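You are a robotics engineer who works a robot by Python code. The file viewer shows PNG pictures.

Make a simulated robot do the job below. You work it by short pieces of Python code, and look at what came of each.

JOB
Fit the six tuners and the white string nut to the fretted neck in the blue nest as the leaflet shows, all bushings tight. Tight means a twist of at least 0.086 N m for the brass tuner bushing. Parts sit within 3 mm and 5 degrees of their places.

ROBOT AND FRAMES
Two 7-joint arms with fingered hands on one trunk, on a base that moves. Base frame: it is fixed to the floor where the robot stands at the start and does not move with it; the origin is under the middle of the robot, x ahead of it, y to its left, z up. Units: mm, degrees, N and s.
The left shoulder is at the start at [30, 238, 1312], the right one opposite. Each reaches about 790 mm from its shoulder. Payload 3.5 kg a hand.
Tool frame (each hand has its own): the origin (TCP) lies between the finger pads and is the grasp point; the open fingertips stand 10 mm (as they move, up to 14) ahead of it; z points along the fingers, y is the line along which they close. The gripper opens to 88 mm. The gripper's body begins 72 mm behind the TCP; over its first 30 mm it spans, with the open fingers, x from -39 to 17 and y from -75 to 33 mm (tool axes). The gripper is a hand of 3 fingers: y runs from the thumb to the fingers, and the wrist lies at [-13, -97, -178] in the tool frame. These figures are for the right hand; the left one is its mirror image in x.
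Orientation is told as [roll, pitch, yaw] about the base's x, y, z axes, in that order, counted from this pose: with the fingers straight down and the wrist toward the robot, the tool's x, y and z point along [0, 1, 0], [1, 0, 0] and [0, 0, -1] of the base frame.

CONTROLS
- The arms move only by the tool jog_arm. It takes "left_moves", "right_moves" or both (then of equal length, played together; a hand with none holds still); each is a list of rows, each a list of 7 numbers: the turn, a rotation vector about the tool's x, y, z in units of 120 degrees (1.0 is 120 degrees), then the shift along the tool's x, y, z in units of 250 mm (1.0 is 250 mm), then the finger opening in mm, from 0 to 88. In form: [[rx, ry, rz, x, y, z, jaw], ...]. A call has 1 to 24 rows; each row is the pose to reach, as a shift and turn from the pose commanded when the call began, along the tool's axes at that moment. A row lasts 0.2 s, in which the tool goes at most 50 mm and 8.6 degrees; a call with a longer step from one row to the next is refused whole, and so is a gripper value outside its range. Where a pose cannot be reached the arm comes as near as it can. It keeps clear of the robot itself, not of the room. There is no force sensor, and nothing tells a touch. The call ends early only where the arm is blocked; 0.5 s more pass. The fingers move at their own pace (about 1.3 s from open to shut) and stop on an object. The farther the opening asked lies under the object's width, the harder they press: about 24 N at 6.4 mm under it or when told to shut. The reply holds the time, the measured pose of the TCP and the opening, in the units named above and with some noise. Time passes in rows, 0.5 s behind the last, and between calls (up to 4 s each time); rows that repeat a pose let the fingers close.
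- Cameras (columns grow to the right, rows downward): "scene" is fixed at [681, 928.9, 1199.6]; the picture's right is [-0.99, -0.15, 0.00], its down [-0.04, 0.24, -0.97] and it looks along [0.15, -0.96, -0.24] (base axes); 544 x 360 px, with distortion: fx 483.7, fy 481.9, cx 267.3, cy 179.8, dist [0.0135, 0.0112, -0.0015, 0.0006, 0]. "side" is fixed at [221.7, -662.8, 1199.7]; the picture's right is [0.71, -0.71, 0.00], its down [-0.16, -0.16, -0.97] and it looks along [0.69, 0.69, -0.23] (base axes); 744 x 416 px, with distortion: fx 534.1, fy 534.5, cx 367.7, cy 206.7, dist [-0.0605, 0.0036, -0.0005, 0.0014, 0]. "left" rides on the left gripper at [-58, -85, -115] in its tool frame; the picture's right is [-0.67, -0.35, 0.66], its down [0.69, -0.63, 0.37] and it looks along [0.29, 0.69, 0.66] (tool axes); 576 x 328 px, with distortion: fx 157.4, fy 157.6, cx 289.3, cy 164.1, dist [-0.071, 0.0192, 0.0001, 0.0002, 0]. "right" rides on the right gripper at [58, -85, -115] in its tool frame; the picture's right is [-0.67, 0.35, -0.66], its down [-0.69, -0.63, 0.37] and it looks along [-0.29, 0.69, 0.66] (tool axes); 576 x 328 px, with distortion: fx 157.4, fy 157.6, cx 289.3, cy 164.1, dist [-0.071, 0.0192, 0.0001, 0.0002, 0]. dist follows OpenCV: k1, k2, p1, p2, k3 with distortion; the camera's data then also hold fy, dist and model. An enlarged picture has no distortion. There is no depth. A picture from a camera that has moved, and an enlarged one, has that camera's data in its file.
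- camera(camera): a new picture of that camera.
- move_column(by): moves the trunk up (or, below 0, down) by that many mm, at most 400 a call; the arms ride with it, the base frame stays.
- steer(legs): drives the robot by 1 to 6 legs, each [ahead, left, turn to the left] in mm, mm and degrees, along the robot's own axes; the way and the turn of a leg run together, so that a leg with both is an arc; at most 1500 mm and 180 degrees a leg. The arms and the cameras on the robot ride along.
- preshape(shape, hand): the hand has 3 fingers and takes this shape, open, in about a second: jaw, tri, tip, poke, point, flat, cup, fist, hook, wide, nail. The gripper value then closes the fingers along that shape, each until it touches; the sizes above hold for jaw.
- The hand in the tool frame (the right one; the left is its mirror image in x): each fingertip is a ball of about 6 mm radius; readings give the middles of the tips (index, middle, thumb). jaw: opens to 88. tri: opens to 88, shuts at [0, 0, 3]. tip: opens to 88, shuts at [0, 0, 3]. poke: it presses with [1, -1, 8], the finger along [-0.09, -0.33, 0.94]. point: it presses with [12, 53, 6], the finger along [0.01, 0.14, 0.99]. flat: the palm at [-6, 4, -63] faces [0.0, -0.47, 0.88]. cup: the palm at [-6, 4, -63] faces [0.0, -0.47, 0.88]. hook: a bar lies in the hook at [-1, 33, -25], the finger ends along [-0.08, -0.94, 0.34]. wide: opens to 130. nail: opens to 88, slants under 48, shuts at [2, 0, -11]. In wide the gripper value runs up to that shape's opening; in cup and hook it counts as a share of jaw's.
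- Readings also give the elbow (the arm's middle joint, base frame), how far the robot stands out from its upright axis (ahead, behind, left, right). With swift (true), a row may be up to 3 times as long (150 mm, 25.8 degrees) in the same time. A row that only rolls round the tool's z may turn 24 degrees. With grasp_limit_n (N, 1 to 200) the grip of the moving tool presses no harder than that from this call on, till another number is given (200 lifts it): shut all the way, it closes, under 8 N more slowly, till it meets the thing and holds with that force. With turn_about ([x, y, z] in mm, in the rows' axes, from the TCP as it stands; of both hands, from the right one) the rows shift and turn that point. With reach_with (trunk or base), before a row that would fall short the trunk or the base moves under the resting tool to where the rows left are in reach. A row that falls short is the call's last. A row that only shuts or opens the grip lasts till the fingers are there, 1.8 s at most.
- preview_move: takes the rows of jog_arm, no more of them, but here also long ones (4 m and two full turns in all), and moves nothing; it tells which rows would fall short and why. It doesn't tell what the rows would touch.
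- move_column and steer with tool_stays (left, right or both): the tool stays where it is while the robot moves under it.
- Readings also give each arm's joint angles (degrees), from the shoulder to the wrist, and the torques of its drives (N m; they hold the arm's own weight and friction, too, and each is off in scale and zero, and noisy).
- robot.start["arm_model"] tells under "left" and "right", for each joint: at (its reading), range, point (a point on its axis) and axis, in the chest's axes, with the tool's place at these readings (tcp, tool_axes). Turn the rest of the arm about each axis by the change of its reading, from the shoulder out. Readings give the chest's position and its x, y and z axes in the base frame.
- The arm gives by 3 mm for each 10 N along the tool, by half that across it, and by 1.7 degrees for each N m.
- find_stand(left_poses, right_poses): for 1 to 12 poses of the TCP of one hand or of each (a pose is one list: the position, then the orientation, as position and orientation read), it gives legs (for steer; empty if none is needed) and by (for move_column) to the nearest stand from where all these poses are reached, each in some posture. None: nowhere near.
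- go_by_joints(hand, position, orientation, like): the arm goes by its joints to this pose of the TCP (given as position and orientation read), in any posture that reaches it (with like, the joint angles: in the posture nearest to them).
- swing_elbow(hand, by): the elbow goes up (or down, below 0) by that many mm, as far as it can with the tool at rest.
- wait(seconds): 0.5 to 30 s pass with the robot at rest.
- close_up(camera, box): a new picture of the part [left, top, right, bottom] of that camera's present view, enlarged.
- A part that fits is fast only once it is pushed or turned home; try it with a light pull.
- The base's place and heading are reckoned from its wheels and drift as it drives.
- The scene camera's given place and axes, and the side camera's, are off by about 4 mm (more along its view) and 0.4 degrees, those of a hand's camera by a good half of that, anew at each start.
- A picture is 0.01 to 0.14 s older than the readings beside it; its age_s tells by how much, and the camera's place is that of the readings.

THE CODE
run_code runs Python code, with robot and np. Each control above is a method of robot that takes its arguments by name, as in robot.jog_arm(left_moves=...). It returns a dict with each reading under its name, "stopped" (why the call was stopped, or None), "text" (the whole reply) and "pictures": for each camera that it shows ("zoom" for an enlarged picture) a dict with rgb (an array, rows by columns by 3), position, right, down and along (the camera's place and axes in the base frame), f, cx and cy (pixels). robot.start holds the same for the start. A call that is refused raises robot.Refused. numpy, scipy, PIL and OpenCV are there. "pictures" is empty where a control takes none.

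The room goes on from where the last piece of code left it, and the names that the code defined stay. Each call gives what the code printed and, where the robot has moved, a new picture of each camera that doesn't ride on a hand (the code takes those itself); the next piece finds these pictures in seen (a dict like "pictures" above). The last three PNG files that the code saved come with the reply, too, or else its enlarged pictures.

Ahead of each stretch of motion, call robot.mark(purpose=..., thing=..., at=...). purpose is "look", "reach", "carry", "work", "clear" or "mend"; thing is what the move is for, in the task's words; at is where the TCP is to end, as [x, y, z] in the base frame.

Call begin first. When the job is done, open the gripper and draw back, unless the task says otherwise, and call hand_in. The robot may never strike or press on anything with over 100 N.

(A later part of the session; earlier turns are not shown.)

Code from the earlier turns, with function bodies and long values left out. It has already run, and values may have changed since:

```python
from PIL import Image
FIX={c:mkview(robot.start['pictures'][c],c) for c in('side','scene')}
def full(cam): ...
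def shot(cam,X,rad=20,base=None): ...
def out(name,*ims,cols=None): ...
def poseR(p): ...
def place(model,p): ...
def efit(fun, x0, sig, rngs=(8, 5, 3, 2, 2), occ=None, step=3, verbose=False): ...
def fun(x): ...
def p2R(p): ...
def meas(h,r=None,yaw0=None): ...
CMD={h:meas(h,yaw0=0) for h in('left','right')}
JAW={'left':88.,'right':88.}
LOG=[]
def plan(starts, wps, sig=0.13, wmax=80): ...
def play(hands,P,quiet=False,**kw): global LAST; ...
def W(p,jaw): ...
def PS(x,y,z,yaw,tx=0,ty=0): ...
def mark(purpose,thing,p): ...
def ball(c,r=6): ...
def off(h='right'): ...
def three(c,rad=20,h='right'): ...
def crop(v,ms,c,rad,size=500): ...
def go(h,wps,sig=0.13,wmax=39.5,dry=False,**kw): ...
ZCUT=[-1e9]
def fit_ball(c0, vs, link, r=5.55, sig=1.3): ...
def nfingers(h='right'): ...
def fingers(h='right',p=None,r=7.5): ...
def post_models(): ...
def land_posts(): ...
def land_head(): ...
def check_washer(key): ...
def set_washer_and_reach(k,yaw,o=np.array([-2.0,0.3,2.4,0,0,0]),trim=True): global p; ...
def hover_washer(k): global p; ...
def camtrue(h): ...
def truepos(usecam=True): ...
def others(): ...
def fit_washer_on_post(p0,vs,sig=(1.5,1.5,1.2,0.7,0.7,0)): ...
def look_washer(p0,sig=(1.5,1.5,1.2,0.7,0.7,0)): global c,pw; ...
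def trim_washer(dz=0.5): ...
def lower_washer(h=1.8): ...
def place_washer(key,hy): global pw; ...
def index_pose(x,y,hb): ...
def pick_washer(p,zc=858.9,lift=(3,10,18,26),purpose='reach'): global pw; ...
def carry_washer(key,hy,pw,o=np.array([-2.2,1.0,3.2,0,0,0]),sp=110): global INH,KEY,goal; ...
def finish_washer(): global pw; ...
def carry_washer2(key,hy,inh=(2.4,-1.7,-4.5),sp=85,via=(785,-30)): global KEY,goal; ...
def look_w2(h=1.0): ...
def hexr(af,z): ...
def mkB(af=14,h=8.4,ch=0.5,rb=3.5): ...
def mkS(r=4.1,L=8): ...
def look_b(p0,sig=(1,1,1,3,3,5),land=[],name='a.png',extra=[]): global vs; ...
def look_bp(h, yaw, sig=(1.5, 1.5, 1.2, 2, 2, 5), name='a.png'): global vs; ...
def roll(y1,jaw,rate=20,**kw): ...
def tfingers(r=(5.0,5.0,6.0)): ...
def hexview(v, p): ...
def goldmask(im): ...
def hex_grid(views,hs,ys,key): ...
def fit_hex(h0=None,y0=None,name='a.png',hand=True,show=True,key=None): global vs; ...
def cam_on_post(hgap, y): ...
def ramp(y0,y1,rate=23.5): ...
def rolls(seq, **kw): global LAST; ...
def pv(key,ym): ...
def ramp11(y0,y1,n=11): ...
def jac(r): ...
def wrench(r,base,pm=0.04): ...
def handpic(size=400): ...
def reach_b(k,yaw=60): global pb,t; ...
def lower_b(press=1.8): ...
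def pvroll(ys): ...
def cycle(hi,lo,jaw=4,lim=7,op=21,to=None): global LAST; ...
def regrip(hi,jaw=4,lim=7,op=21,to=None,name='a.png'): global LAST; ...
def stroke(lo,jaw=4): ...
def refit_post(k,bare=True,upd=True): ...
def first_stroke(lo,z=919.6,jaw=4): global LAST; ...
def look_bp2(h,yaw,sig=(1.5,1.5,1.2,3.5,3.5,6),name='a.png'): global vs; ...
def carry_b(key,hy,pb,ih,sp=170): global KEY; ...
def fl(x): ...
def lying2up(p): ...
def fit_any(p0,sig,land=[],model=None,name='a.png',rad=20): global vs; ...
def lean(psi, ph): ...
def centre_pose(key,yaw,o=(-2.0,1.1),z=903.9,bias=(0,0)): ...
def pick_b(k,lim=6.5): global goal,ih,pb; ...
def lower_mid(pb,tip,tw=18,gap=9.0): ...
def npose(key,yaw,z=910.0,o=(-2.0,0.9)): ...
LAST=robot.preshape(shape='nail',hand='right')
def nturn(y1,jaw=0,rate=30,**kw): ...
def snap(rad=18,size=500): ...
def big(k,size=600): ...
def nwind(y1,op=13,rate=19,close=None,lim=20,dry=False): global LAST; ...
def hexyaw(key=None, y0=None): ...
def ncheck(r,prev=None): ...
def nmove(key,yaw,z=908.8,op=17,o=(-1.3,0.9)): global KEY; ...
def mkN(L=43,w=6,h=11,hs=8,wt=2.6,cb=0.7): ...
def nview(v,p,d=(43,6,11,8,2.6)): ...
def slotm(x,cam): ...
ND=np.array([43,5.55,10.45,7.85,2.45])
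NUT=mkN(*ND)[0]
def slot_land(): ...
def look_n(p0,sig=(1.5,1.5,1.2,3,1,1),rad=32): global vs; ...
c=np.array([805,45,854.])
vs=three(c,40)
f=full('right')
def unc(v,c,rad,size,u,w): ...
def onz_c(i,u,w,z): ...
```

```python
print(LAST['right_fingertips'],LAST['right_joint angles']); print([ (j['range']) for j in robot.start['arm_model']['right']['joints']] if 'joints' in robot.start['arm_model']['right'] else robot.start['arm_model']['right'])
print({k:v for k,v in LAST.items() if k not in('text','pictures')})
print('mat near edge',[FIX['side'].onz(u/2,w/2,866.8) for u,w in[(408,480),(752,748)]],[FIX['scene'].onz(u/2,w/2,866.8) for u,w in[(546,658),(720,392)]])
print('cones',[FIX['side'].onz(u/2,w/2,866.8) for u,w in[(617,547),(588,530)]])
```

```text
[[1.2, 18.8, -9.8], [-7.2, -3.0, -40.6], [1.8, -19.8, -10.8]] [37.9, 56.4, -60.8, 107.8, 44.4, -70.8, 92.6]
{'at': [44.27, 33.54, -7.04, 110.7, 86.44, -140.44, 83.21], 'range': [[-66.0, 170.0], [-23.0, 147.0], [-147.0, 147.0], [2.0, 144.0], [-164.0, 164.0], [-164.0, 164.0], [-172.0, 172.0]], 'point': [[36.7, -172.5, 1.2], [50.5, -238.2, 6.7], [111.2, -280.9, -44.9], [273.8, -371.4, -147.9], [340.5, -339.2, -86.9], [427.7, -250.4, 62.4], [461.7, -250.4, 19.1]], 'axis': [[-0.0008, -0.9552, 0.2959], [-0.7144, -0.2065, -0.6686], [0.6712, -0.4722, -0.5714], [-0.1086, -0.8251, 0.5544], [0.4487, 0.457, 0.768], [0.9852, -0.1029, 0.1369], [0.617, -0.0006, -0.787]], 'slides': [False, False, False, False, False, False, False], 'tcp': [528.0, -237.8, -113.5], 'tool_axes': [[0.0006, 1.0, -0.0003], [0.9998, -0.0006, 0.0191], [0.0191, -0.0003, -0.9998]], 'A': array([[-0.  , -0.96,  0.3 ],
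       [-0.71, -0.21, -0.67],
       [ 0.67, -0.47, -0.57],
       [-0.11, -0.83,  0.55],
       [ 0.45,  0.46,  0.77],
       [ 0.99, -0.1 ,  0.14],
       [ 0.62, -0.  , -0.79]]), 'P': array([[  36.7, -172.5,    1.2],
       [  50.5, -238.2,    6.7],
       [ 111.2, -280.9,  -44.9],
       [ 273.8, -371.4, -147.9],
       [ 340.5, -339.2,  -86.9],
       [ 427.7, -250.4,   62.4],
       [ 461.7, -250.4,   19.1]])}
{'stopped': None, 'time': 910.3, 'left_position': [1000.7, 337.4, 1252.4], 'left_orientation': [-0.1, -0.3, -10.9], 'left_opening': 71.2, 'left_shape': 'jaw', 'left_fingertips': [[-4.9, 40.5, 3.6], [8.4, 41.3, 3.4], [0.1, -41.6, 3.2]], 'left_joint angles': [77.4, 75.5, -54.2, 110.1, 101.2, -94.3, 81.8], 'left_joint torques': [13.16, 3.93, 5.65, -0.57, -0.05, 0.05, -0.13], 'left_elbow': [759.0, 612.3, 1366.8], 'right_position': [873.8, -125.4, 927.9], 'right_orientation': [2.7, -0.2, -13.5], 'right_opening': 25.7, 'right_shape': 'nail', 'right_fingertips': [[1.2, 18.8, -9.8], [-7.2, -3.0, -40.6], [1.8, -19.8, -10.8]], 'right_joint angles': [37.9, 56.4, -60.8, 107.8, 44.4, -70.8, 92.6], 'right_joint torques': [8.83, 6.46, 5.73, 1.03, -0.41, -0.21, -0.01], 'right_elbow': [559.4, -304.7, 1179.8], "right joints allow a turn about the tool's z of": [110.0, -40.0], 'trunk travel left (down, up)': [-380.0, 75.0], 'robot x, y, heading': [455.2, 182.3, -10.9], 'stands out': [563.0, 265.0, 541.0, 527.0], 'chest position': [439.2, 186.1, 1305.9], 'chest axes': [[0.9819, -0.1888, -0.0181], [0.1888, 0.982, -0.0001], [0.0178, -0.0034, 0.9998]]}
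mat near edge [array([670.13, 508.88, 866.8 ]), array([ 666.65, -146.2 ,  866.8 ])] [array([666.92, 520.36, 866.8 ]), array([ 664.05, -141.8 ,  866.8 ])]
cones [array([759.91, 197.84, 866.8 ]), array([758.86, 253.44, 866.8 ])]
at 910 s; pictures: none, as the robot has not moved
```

```python
L_,w_,h_,hs_,wt_=ND
# lying model: x along length, y from base (-h/2) to ridge (+h/2), z up from the floor
NL=[('h',np.array([[p[0],p[2]-h_/2,p[1]+w_/2] for p in NUT[0][1]]))]
c=np.array([814.1,53.7,853.]); vs=three(c,36); ZCUT[0]=-1e9
MATB=('h',np.array([[x,y,z] for x in(760,794.7) for y in(-60,160) for z in(850.8,866.8)]))
x=efit(lambda x:[(v,place(NL,x)) for v in vs[:2]],[814.1,53.7,850.7,0,0,65.6],[1,1,0.6,0,0,2],(4,3,2,2),occ=lambda v:[MATB],verbose=True); print(x); NP=x.copy()
out('a.png',*[crop(v,[place(NL,x)],c,30,620) for v in vs])
def LP(x,y,z,psi,ph): return PS(x,y,z,psi,*lean(psi,ph))
def pv(*ps): return go('right',[(p,50,150) for p in ps],dry=True).split('\n')[0][:330]
top=PS(860,45,980,-10)
for psi in(-114,-90,66,90):
    for ph in(0,25,45):
        s=-1 if psi<0 else 1
        print(psi,s*ph,pv(top,LP(816,54,920,psi,s*ph),LP(816,54,858,psi,s*ph)))
```

```text
n 95 inl 0.90 sd [0.21 0.31 0.13 0.   0.   0.49]
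[814.11  53.75 850.49   0.     0.    65.25]
-114 0 right hand would fall short: row 14, 15, 16, 17, 18, 19 (row 14: the arm would meet the robot's body; short by 4.0 mm and 6.0 degrees; another posture of the arm reaches the last pose; with reach_with the robot looks for a place from which the rows are in reach)
-114 -25 right hand would fall short: row 16, 17, 18, 19 (row 16: the arm would meet the robot's body; short by 12.0 mm and 7.0 degrees; another posture of the arm reaches the last pose; with reach_with the robot looks for a place from which the rows are in reach)
-114 -45 right hand would fall short: row 16, 17, 18, 19 (row 16: the arm would meet the robot's body; short by 13.0 mm and 8.0 degrees; another posture of the arm reaches the last pose; with reach_with the robot looks for a place from which the rows are in reach)
-90 0 every row is in reach
-90 -25 every row is in reach
-90 -45 every row is in reach
66 0 every row is in reach
66 25 every row is in reach
66 45 every row is in reach
90 0 every row is in reach
90 25 every row is in reach
90 45 every row is in reach
at 910 s; pictures: scene, side, a.png
```

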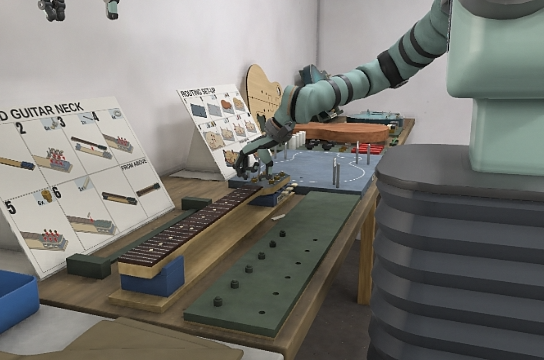

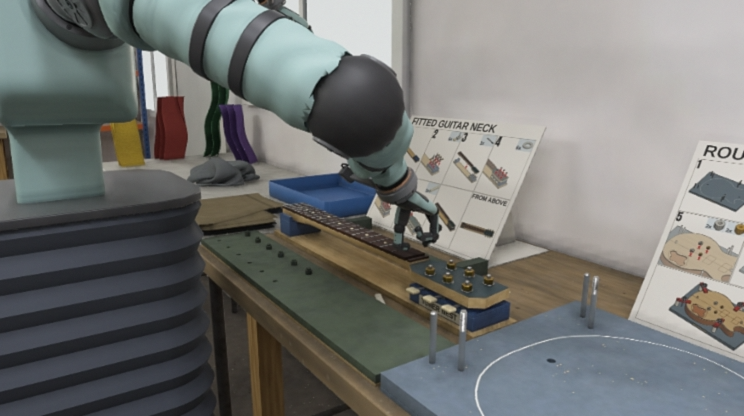

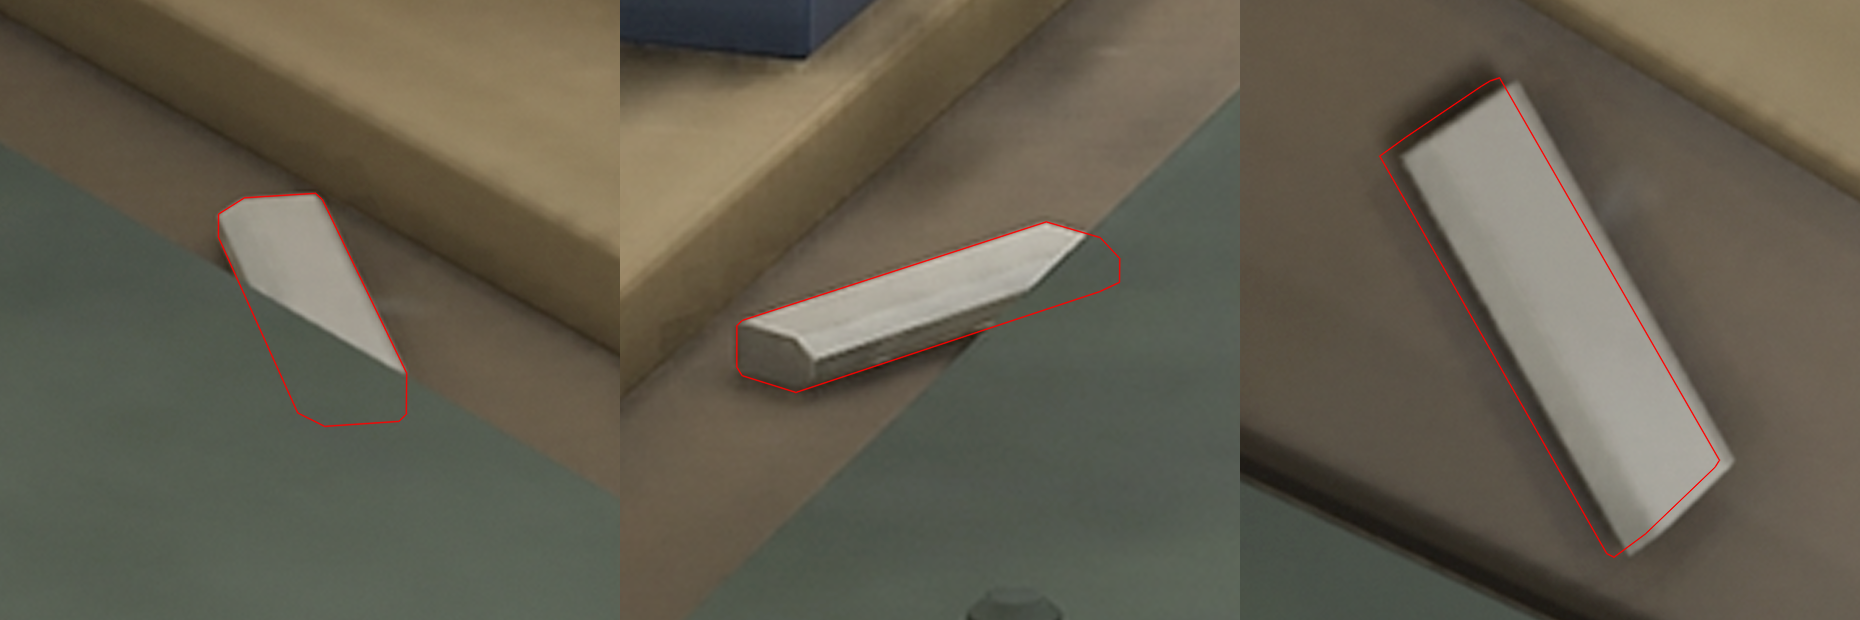

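```python
hov=PS(815,53,895,70.6)
wp=[(PS(868,43,945,8),40,150),(PS(820,52,938,62),50,170),(hov,50,150)]
print(go('right',wp,wmax=60,dry=True).split('\n')[0])
mark('mend','white string nut',hov)
P=plan([W(CMD['right'],JAW['right'])],[([W(w[0],w[1])],)+tuple(w[2:]) for w in wp],0.13,39.5); print(P.round(1))
```

```text
every row is in reach
[[879.3  41.7 929.    2.2  -0.3  -0.4  28.4]
 [872.3  42.6 937.8   1.   -0.1   5.1  35. ]
 [864.2  43.8 943.4   0.1  -0.   12.6  40.2]
 [857.1  45.  943.4   0.   -0.   20.3  42.3]
 [850.3  46.3 942.4   0.   -0.   27.9  43.7]
 [843.5  47.6 941.4   0.    0.   35.6  45.1]
 [836.7  48.9 940.4   0.    0.   43.3  46.5]
 [829.8  50.2 939.3   0.    0.   50.9  47.9]
 [823.4  51.4 935.6   0.    0.   58.4  49.2]
 [818.5  52.3 920.5   0.    0.   64.9  49.9]
 [815.8  52.8 901.7   0.    0.   69.2  50. ]
 [815.   53.  895.    0.    0.   70.6  50. ]]
at 910 s; pictures: scene, side
```

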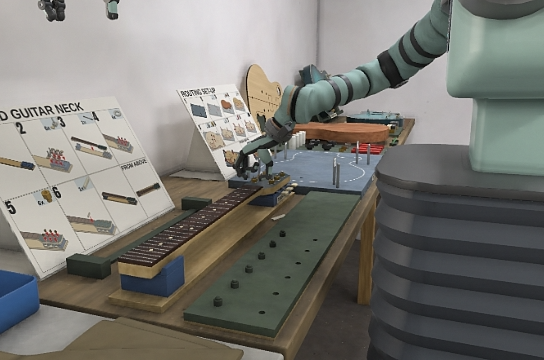

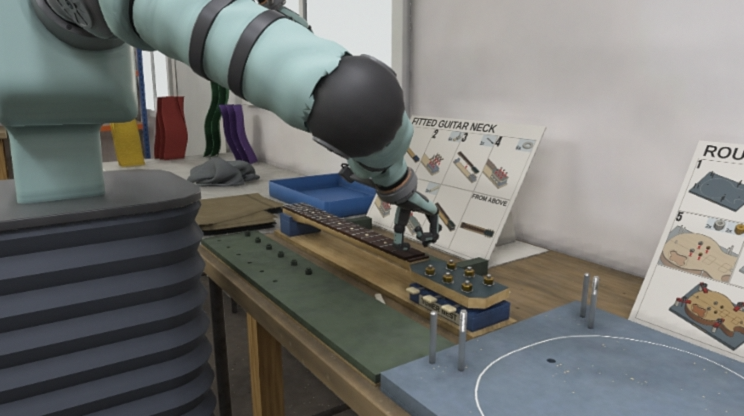

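```python
wp=[(PS(868,43,946,8),36,150),(PS(820,52,940,62),60,170),(hov,80,150)]
go('right',wp)
LAST=robot.preshape(shape='tip',hand='right'); JAW['right']=88.0
print(LAST['right_fingertips'],LAST['right_opening'],off())
c=np.array([814,54,880.]); vs=three(c,70)
out('a.png',*[crop(v,[place(NL,NP)],c,75,620) for v in vs])
```

```text
t 913.1 right cmd [815.   53.  895.    0.    0.   70.6] meas-cmd [-0.85  1.46  2.9   0.41 -0.04 -0.4 ] open 78.1 elbow [ 618. -210. 1238.] q [ 51.  65. -84. 100. 106. -28. -35.]
[[0.5, 47.8, 2.1], [-7.2, -3.0, -40.6], [-0.2, -50.6, 0.4]] 81.2 [-0.73  1.38  3.1   0.41 -0.04 -0.4 ]
at 914 s; pictures: scene, side, a.png
```

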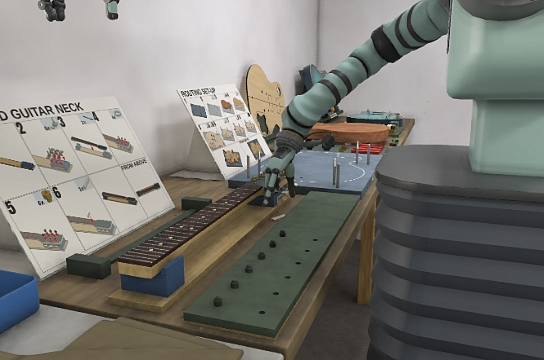

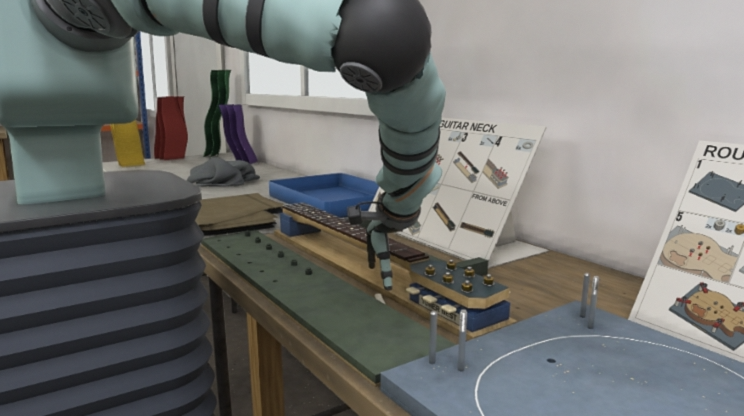

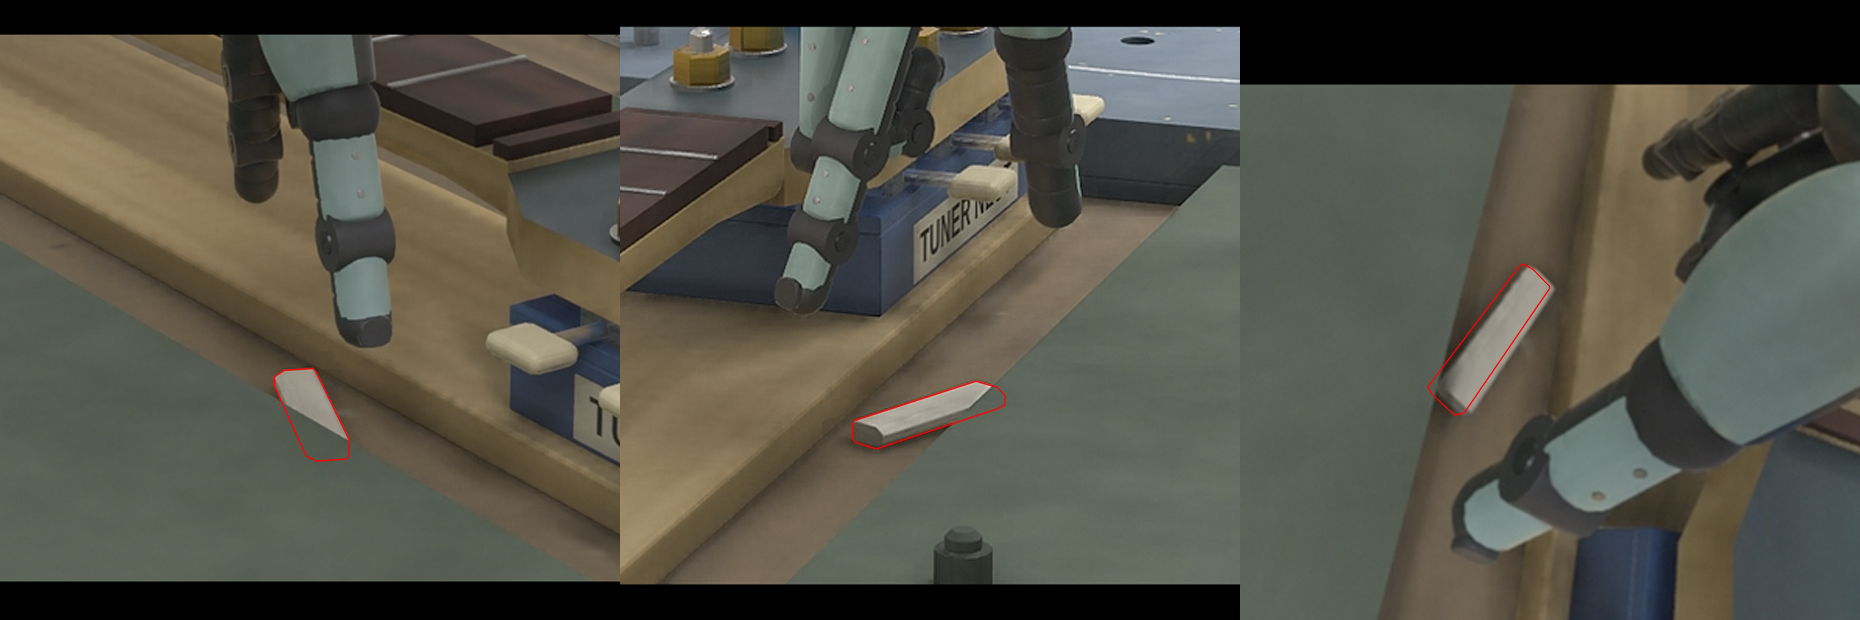

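```python
p=PS(815.8,52.3,870,70.6)
mark('mend','white string nut',PS(815.8,52.3,856,70.6))
go('right',[(PS(815.5,52.6,884,70.6),50,25),(p,50,35),(p,50,35,0.2)])
print(LAST['right_fingertips'])
def tips_true(vs,verbose=True):
    m=meas('right'); R=p2R(m); T=LAST['right_fingertips']; res=[]
    for i,l in((0,[0,0.3,-0.95]),(2,[0,-0.3,-0.95])):
        c0=m[:3]+R@np.array(T[i]); b,inl=fit_ball(c0,[v for v in vs if v.cam in FIX],R@np.array(l))
        if verbose: print('tip',i,b,b-c0,round(inl,2))
        res.append(b)
    return res
c=np.array([814,54,862.]); vs=three(c,42); B=tips_true(vs)
out('a.png',*[crop(v,[place(NL,NP)]+[[ball(b,5.55)] for b in B],c,40,620) for v in vs])
for b in B: print(poseR(NP).T@(b-NP[:3]))
```

```text
t 916.1 right cmd [815.8  52.3 870.    0.    0.   70.6] meas-cmd [-0.54  0.64  1.9   0.41 -0.04 -0.4 ] open 51.8 elbow [ 623. -203. 1218.] q [ 48.  62. -83.  96. 107. -28. -39.]
[[0.8, 29.9, 3.7], [-7.2, -3.0, -40.6], [0.1, -31.7, 3.3]]
tip 0 [824.72  83.93 869.6 ] [0.07 2.56 1.19] 0.71
tip 2 [802.47  24.18 869.31] [-1.97  1.01  0.93] 0.46
[31.85  3.01 19.11]
[-31.73  -1.8   18.82]
at 916 s; pictures: scene, side, a.png
```

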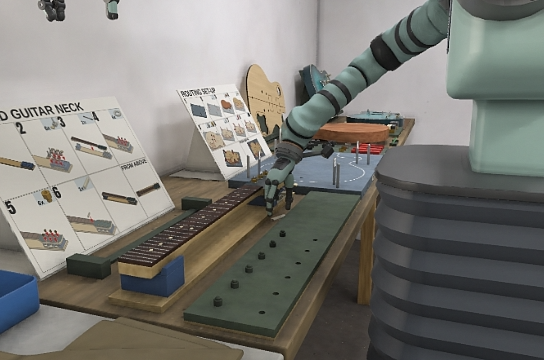

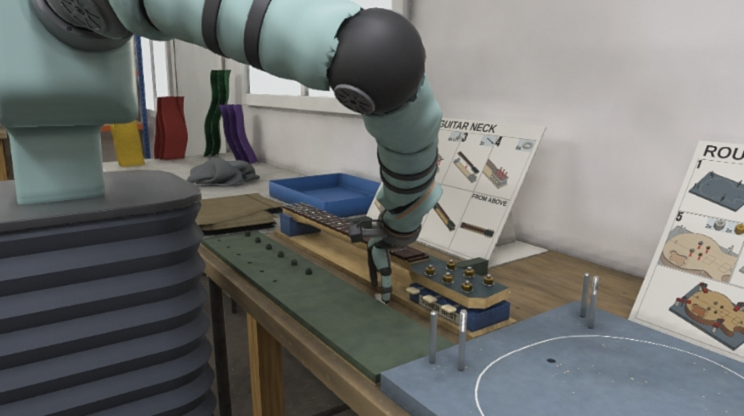

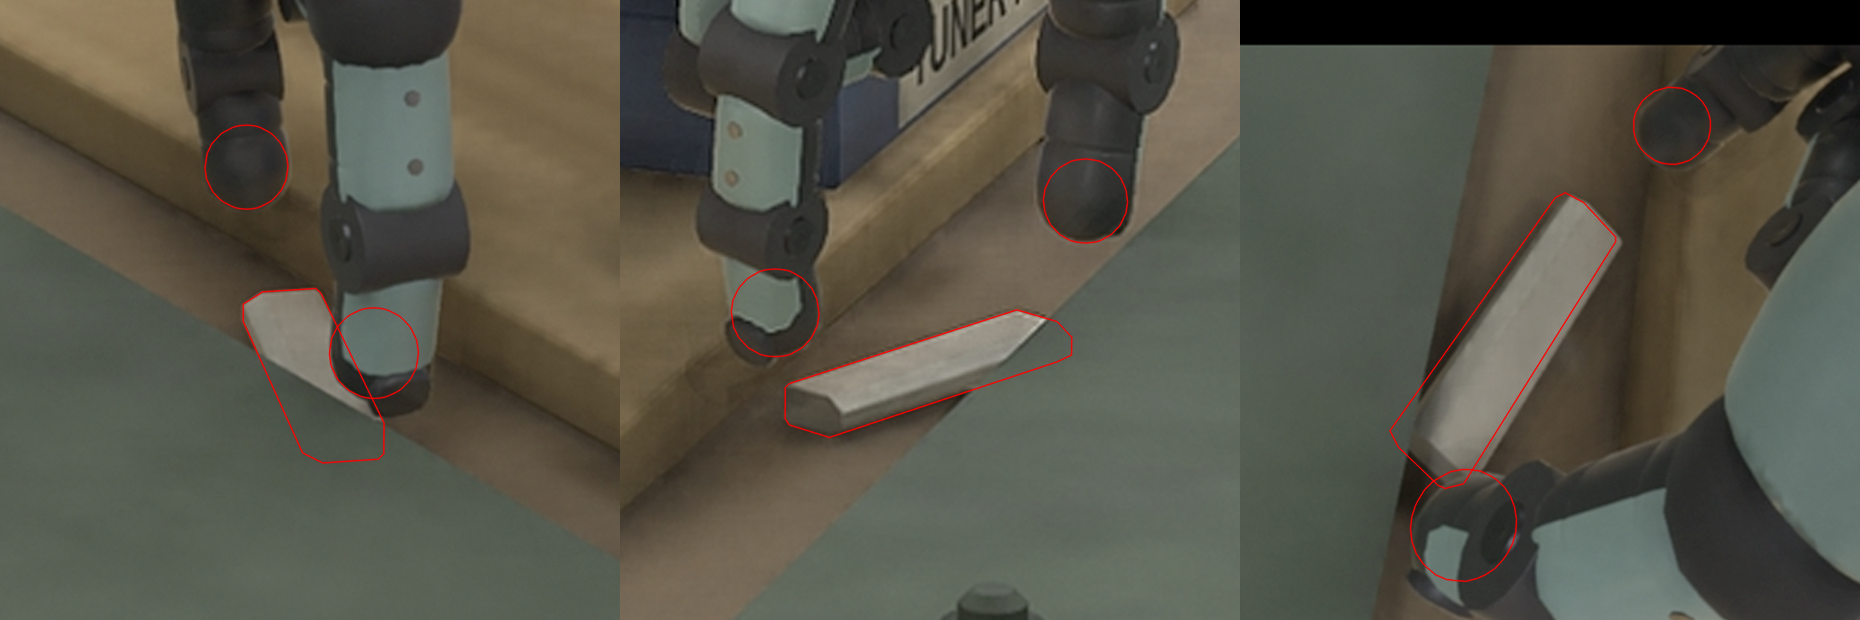

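```python
b0=LAST
p=PS(816.2,52.1,856.2,70.6)
go('right',[(PS(816.2,52.1,859,70.6),50,22),(p,50,8)])
print(LAST['right_fingertips'],wrench(LAST,[b0])[0])
c=np.array([814,54,857.]); vs=three(c,42); B=tips_true(vs)
out('a.png',*[crop(v,[place(NL,NP)]+[[ball(b,5.55)] for b in B],c,40,620) for v in vs])
for b in B: print(poseR(NP).T@(b-NP[:3]))
```

```text
t 917.7 right cmd [816.2  52.1 856.2   0.    0.   70.6] meas-cmd [-2.03  1.24  3.6   0.19 -0.07 -0.4 ] open 50.0 elbow [ 625. -195. 1212.] q [ 48.  61. -85.  93. 109. -26. -42.]
[[-0.7, 30.9, 2.7], [-7.2, -3.0, -40.6], [0.1, -32.9, 3.2]] [ 0.86  1.73 -5.75 -0.03  0.04 -0.04]
tip 0 [824.4   82.73 857.53] [-0.9   0.55  0.32] 0.63
tip 2 [804.48  23.45 857.56] [1.55 1.02 1.08] 0.25
[30.63  2.79  7.04]
[-31.55  -3.94   7.07]
at 918 s; pictures: scene, side, a.png
```

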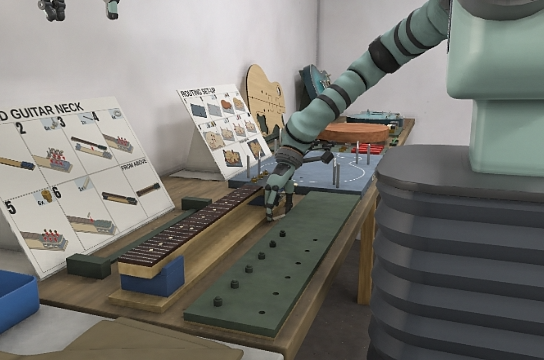

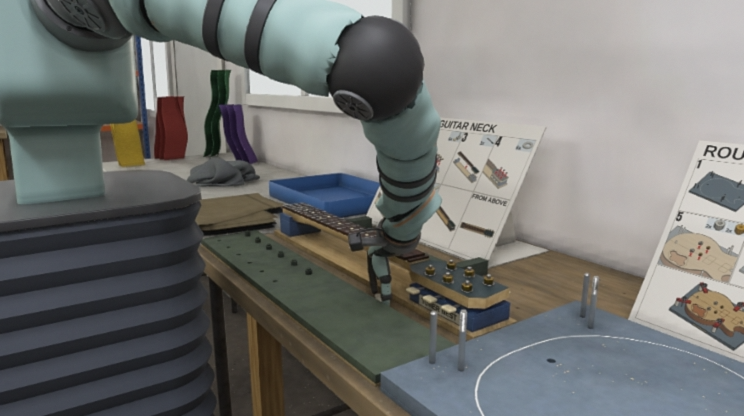

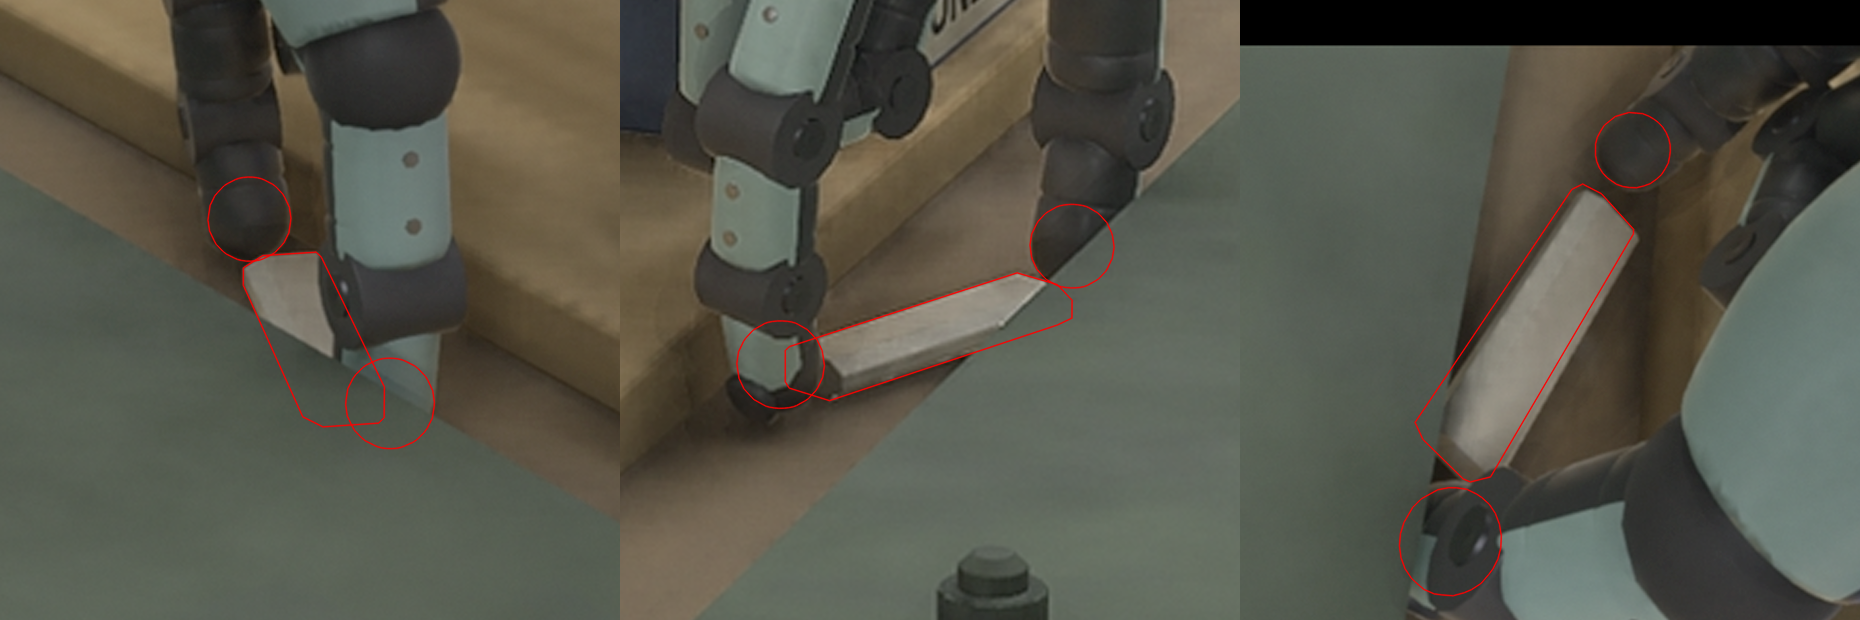

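```python
c2=B[0]+[-1,-3,-2]; v2=three(c2,14)
out('a.png',*[crop(v,[],c2,14,620) for v in v2])
print(LAST['text'][:1500])
```

```text
time: 917.7
left_position: [1000.5, 337.5, 1252.5]
left_orientation: [-0.1, -0.3, -10.9]
left_opening: 71.2
left_shape: jaw
left_fingertips: [[-4.9, 40.5, 3.6], [8.4, 41.3, 3.4], [0.1, -41.6, 3.2]]
left_joint angles: [77.6, 75.5, -54.2, 110.0, 101.4, -94.4, 81.8]
left_joint torques: [13.04, 4.04, 5.45, -0.37, -0.07, 0.03, -0.1]
left_elbow: [762.2, 610.6, 1368.0]
right_position: [811.2, -101.0, 859.8]
right_orientation: [0.0, -0.2, 59.2]
right_opening: 50.0
right_shape: tip
right_fingertips: [[-0.7, 30.9, 2.7], [-7.2, -3.0, -40.6], [0.1, -32.9, 3.2]]
right_joint angles: [47.9, 60.7, -84.6, 93.2, 108.7, -26.3, -41.8]
right_joint torques: [8.89, 6.37, 3.96, -0.53, -0.07, -0.15, 0.01]
right_elbow: [577.9, -309.0, 1212.1]
right joints allow a turn about the tool's z of: [0.0, -220.0]
trunk travel left (down, up): [-380.0, 75.0]
robot x, y, heading: [455.2, 182.3, -10.9]
stands out: [563.0, 265.0, 541.0, 534.0]
chest position: [438.7, 185.8, 1304.8]
chest axes: [[0.9818, -0.1888, -0.0184], [0.1888, 0.982, -0.0001], [0.0181, -0.0033, 0.9998]]
at 918 s; pictures: a.png
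```

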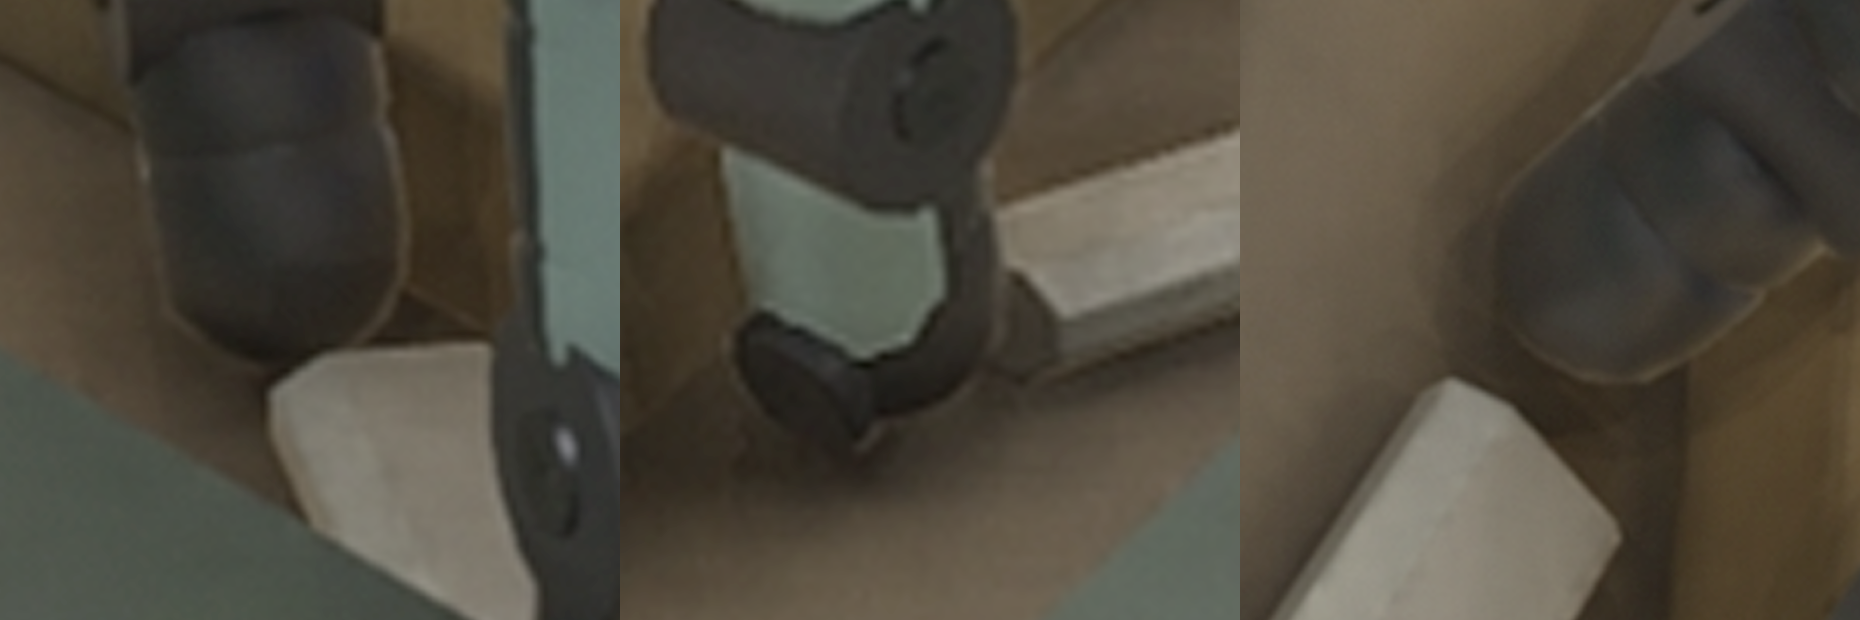

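```python
p=CMD['right'].copy()
play(['right'],np.array([W(p,0)]),grasp_limit_n=5)
print(LAST['right_fingertips'],wrench(LAST,[b0])[0])
c=np.array([814,54,857.]); vs=three(c,42); B=tips_true(vs)
out('a.png',*[crop(v,[place(NL,NP)],c,36,620) for v in vs])
for b in B: print(poseR(NP).T@(b-NP[:3]))
```

```text
t 918.4 right cmd [816.2  52.1 856.2   0.    0.   70.6] meas-cmd [-2.11  1.12  3.8   0.28 -0.1  -0.4 ] open 42.7 elbow [ 625. -195. 1212.] q [ 48.  61. -85.  93. 109. -26. -42.]
[[-0.5, 25.2, 3.2], [-7.2, -3.0, -40.6], [0.3, -30.0, 2.9]] [ 0.64  1.39 -4.61  0.03  0.02  0.08]
tip 0 [822.54  78.61 857.84] [-0.56  1.83  0.91] 0.64
tip 2 [805.25  25.35 858.65] [1.6  0.24 1.7 ] 0.33
[26.1   2.76  7.35]
[-29.5   -3.84   8.15]
at 918 s; pictures: scene, side, a.png
```

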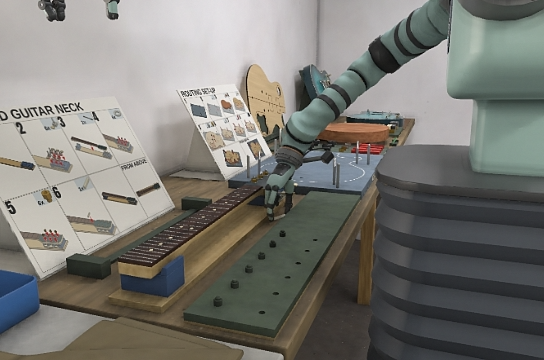

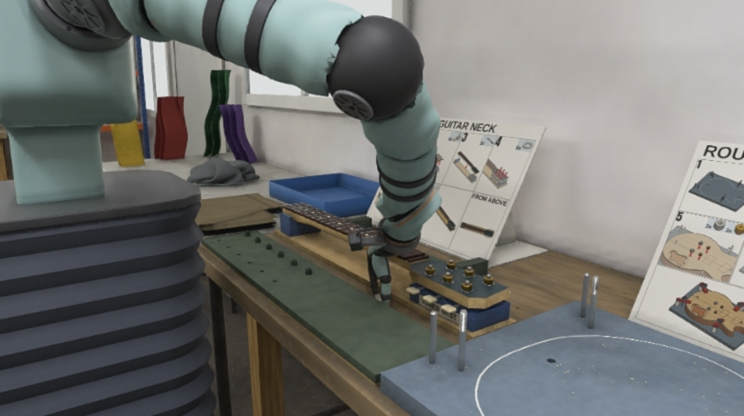

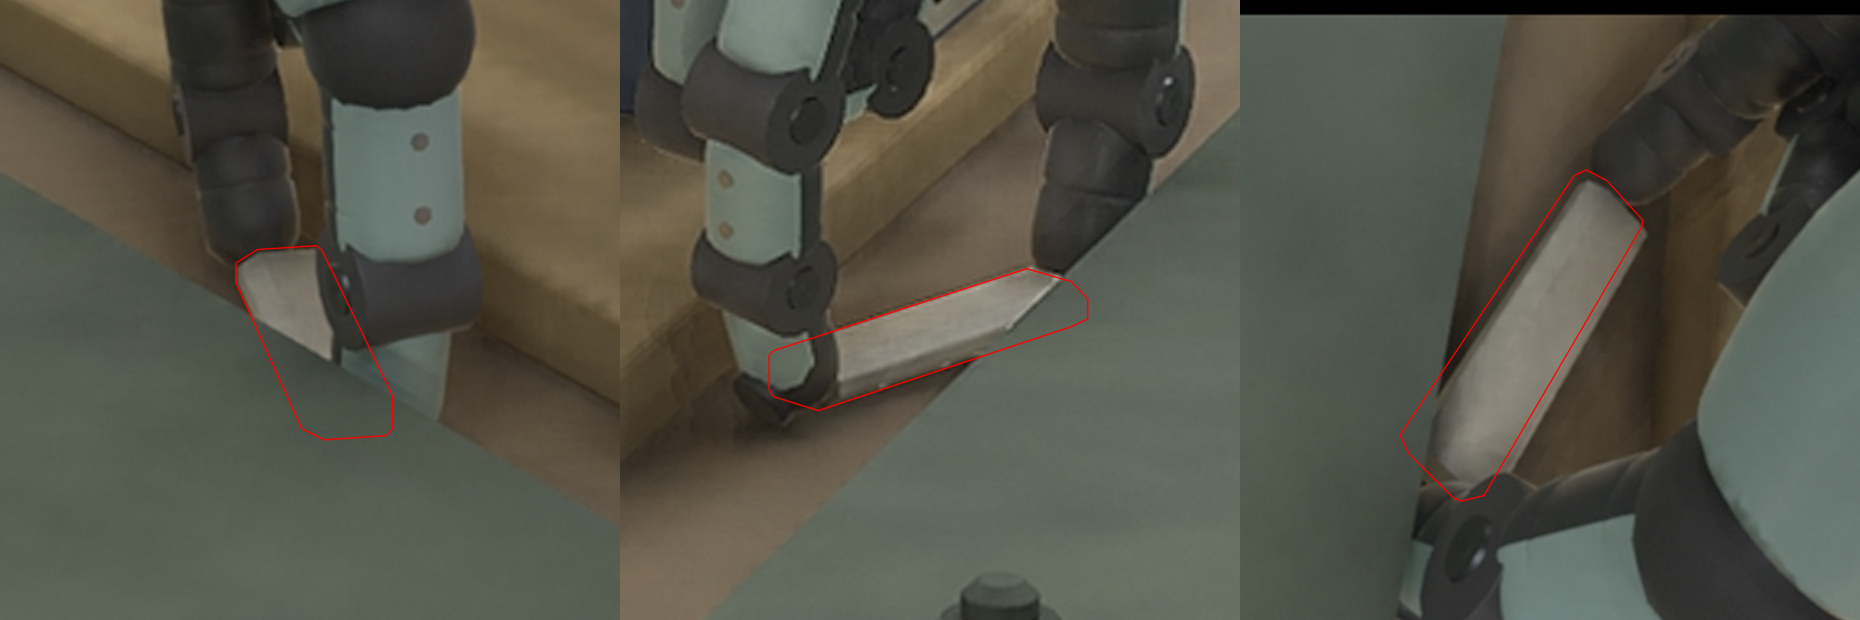

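```python
p=CMD['right'].copy(); tgt=PS(737,30,875.5,5.3)
wp=[(p+[0,0,2.2,0,0,0],0,4),(p+[0,0,21,0,0,0],0,40),(PS(785,46,878.5,55),0,80),(tgt,0,80)]
print(go('right',wp,dry=True).split('\n')[0])
mark('mend','white string nut',tgt)
go('right',wp)
print(LAST['right_fingertips'])
c=np.array([735,30,873.]); vs=three(c,42)
out('a.png',*[crop(v,[],c,38,620) for v in vs])
```

```text
every row is in reach
t 922.1 right cmd [737.   30.  875.5   0.    0.    5.3] meas-cmd [-1.48  0.82  2.6   0.21 -0.08 -0.3 ] open 0.0 elbow [ 471. -215. 1127.] q [  5.  57. -49. 125.  24. -71.  84.]
[[1.3, 3.3, 2.8], [-7.3, -3.3, -46.5], [0.7, -5.1, 2.1]]
at 922 s; pictures: scene, side, a.png
```

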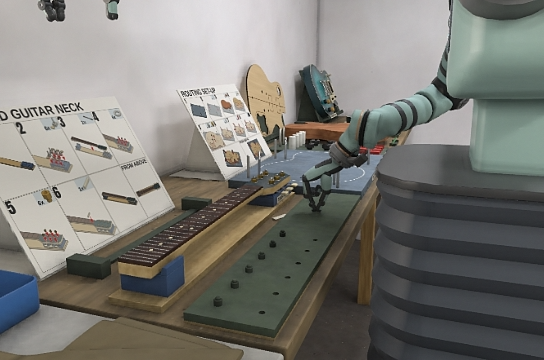

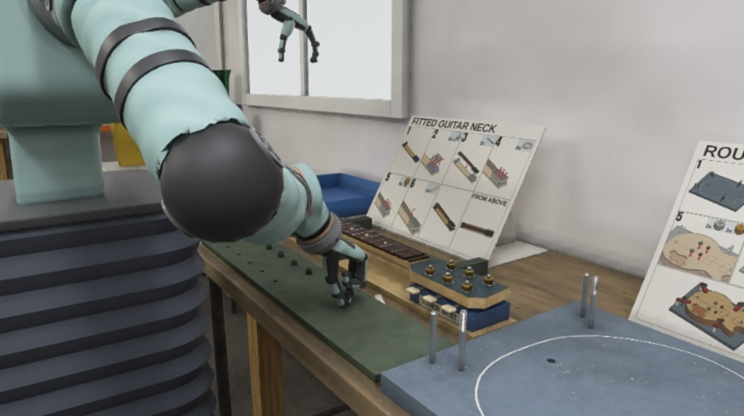

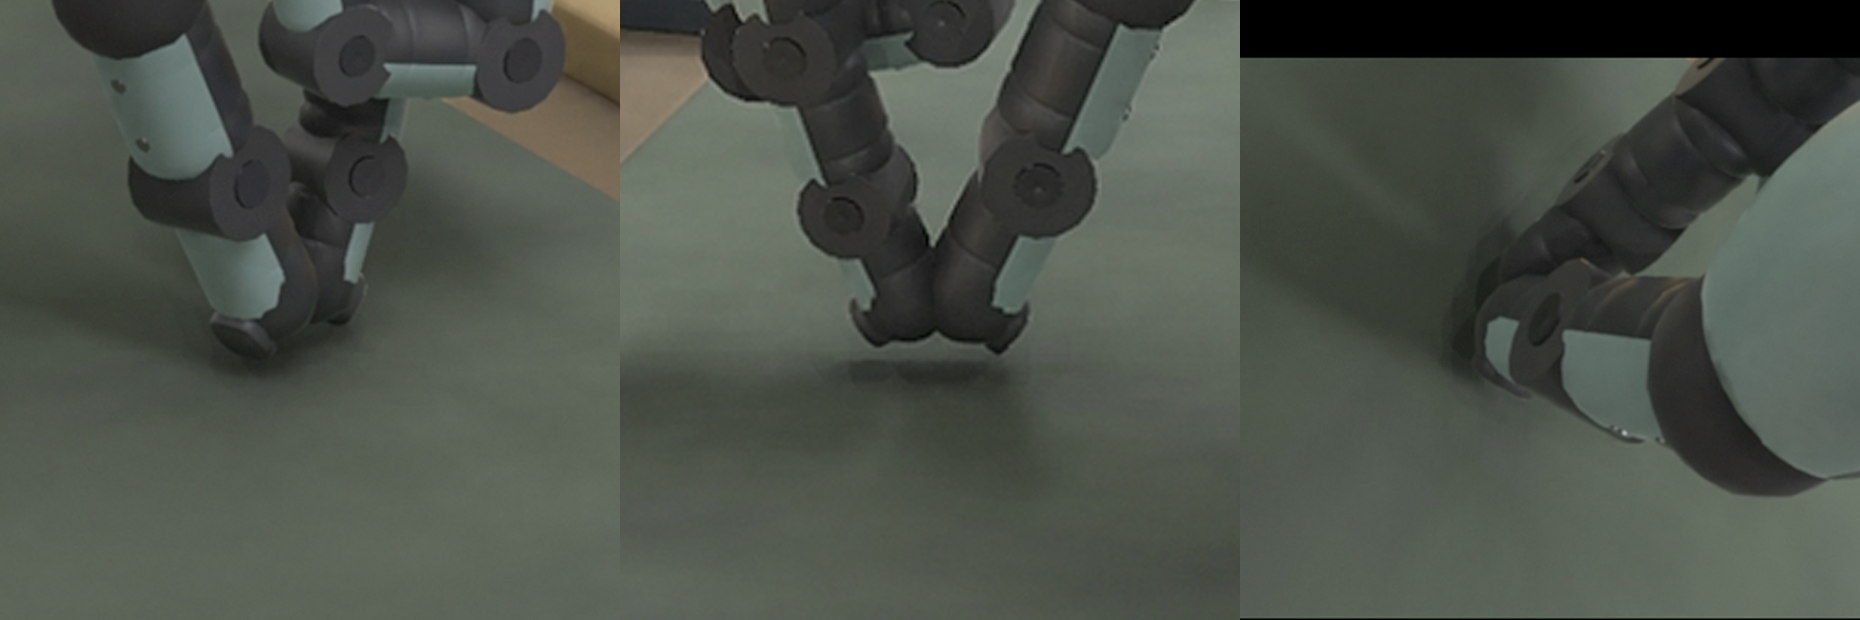

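```python
vtip=vs
c=np.array([814.1,53.7,853.]); vs=three(c,36)
x=efit(lambda x:[(v,place(NL,x)) for v in vs[:2]],NP,[2,2,0.2,0,0,4],(8,6,4,3,2,2),occ=lambda v:[MATB],verbose=True); print(x)
out('a.png',*[crop(v,[place(NL,x)],c,30,620) for v in vs])
ct=np.array([735,31,878.]); v2=[shot('scene',ct,20),shot('side',ct,20)]
out('b.png',*[crop(v,[],ct,18,800) for v in v2])
for l in LOG[-3:]: print(l[1],l[3]['right_opening'],l[3]['time'])
```

```text
n 87 inl 0.92 sd [0.2  0.3  0.11 0.   0.   0.61]
[812.4   50.29 850.45   0.     0.    66.02]
[816.2  52.1 856.2   0.    0.   70.6] 50.0 917.7
[816.2  52.1 856.2   0.    0.   70.6] 42.7 918.4
[737.   30.  875.5   0.    0.    5.3] 0.0 922.1
at 922 s; pictures: a.png, b.png
```

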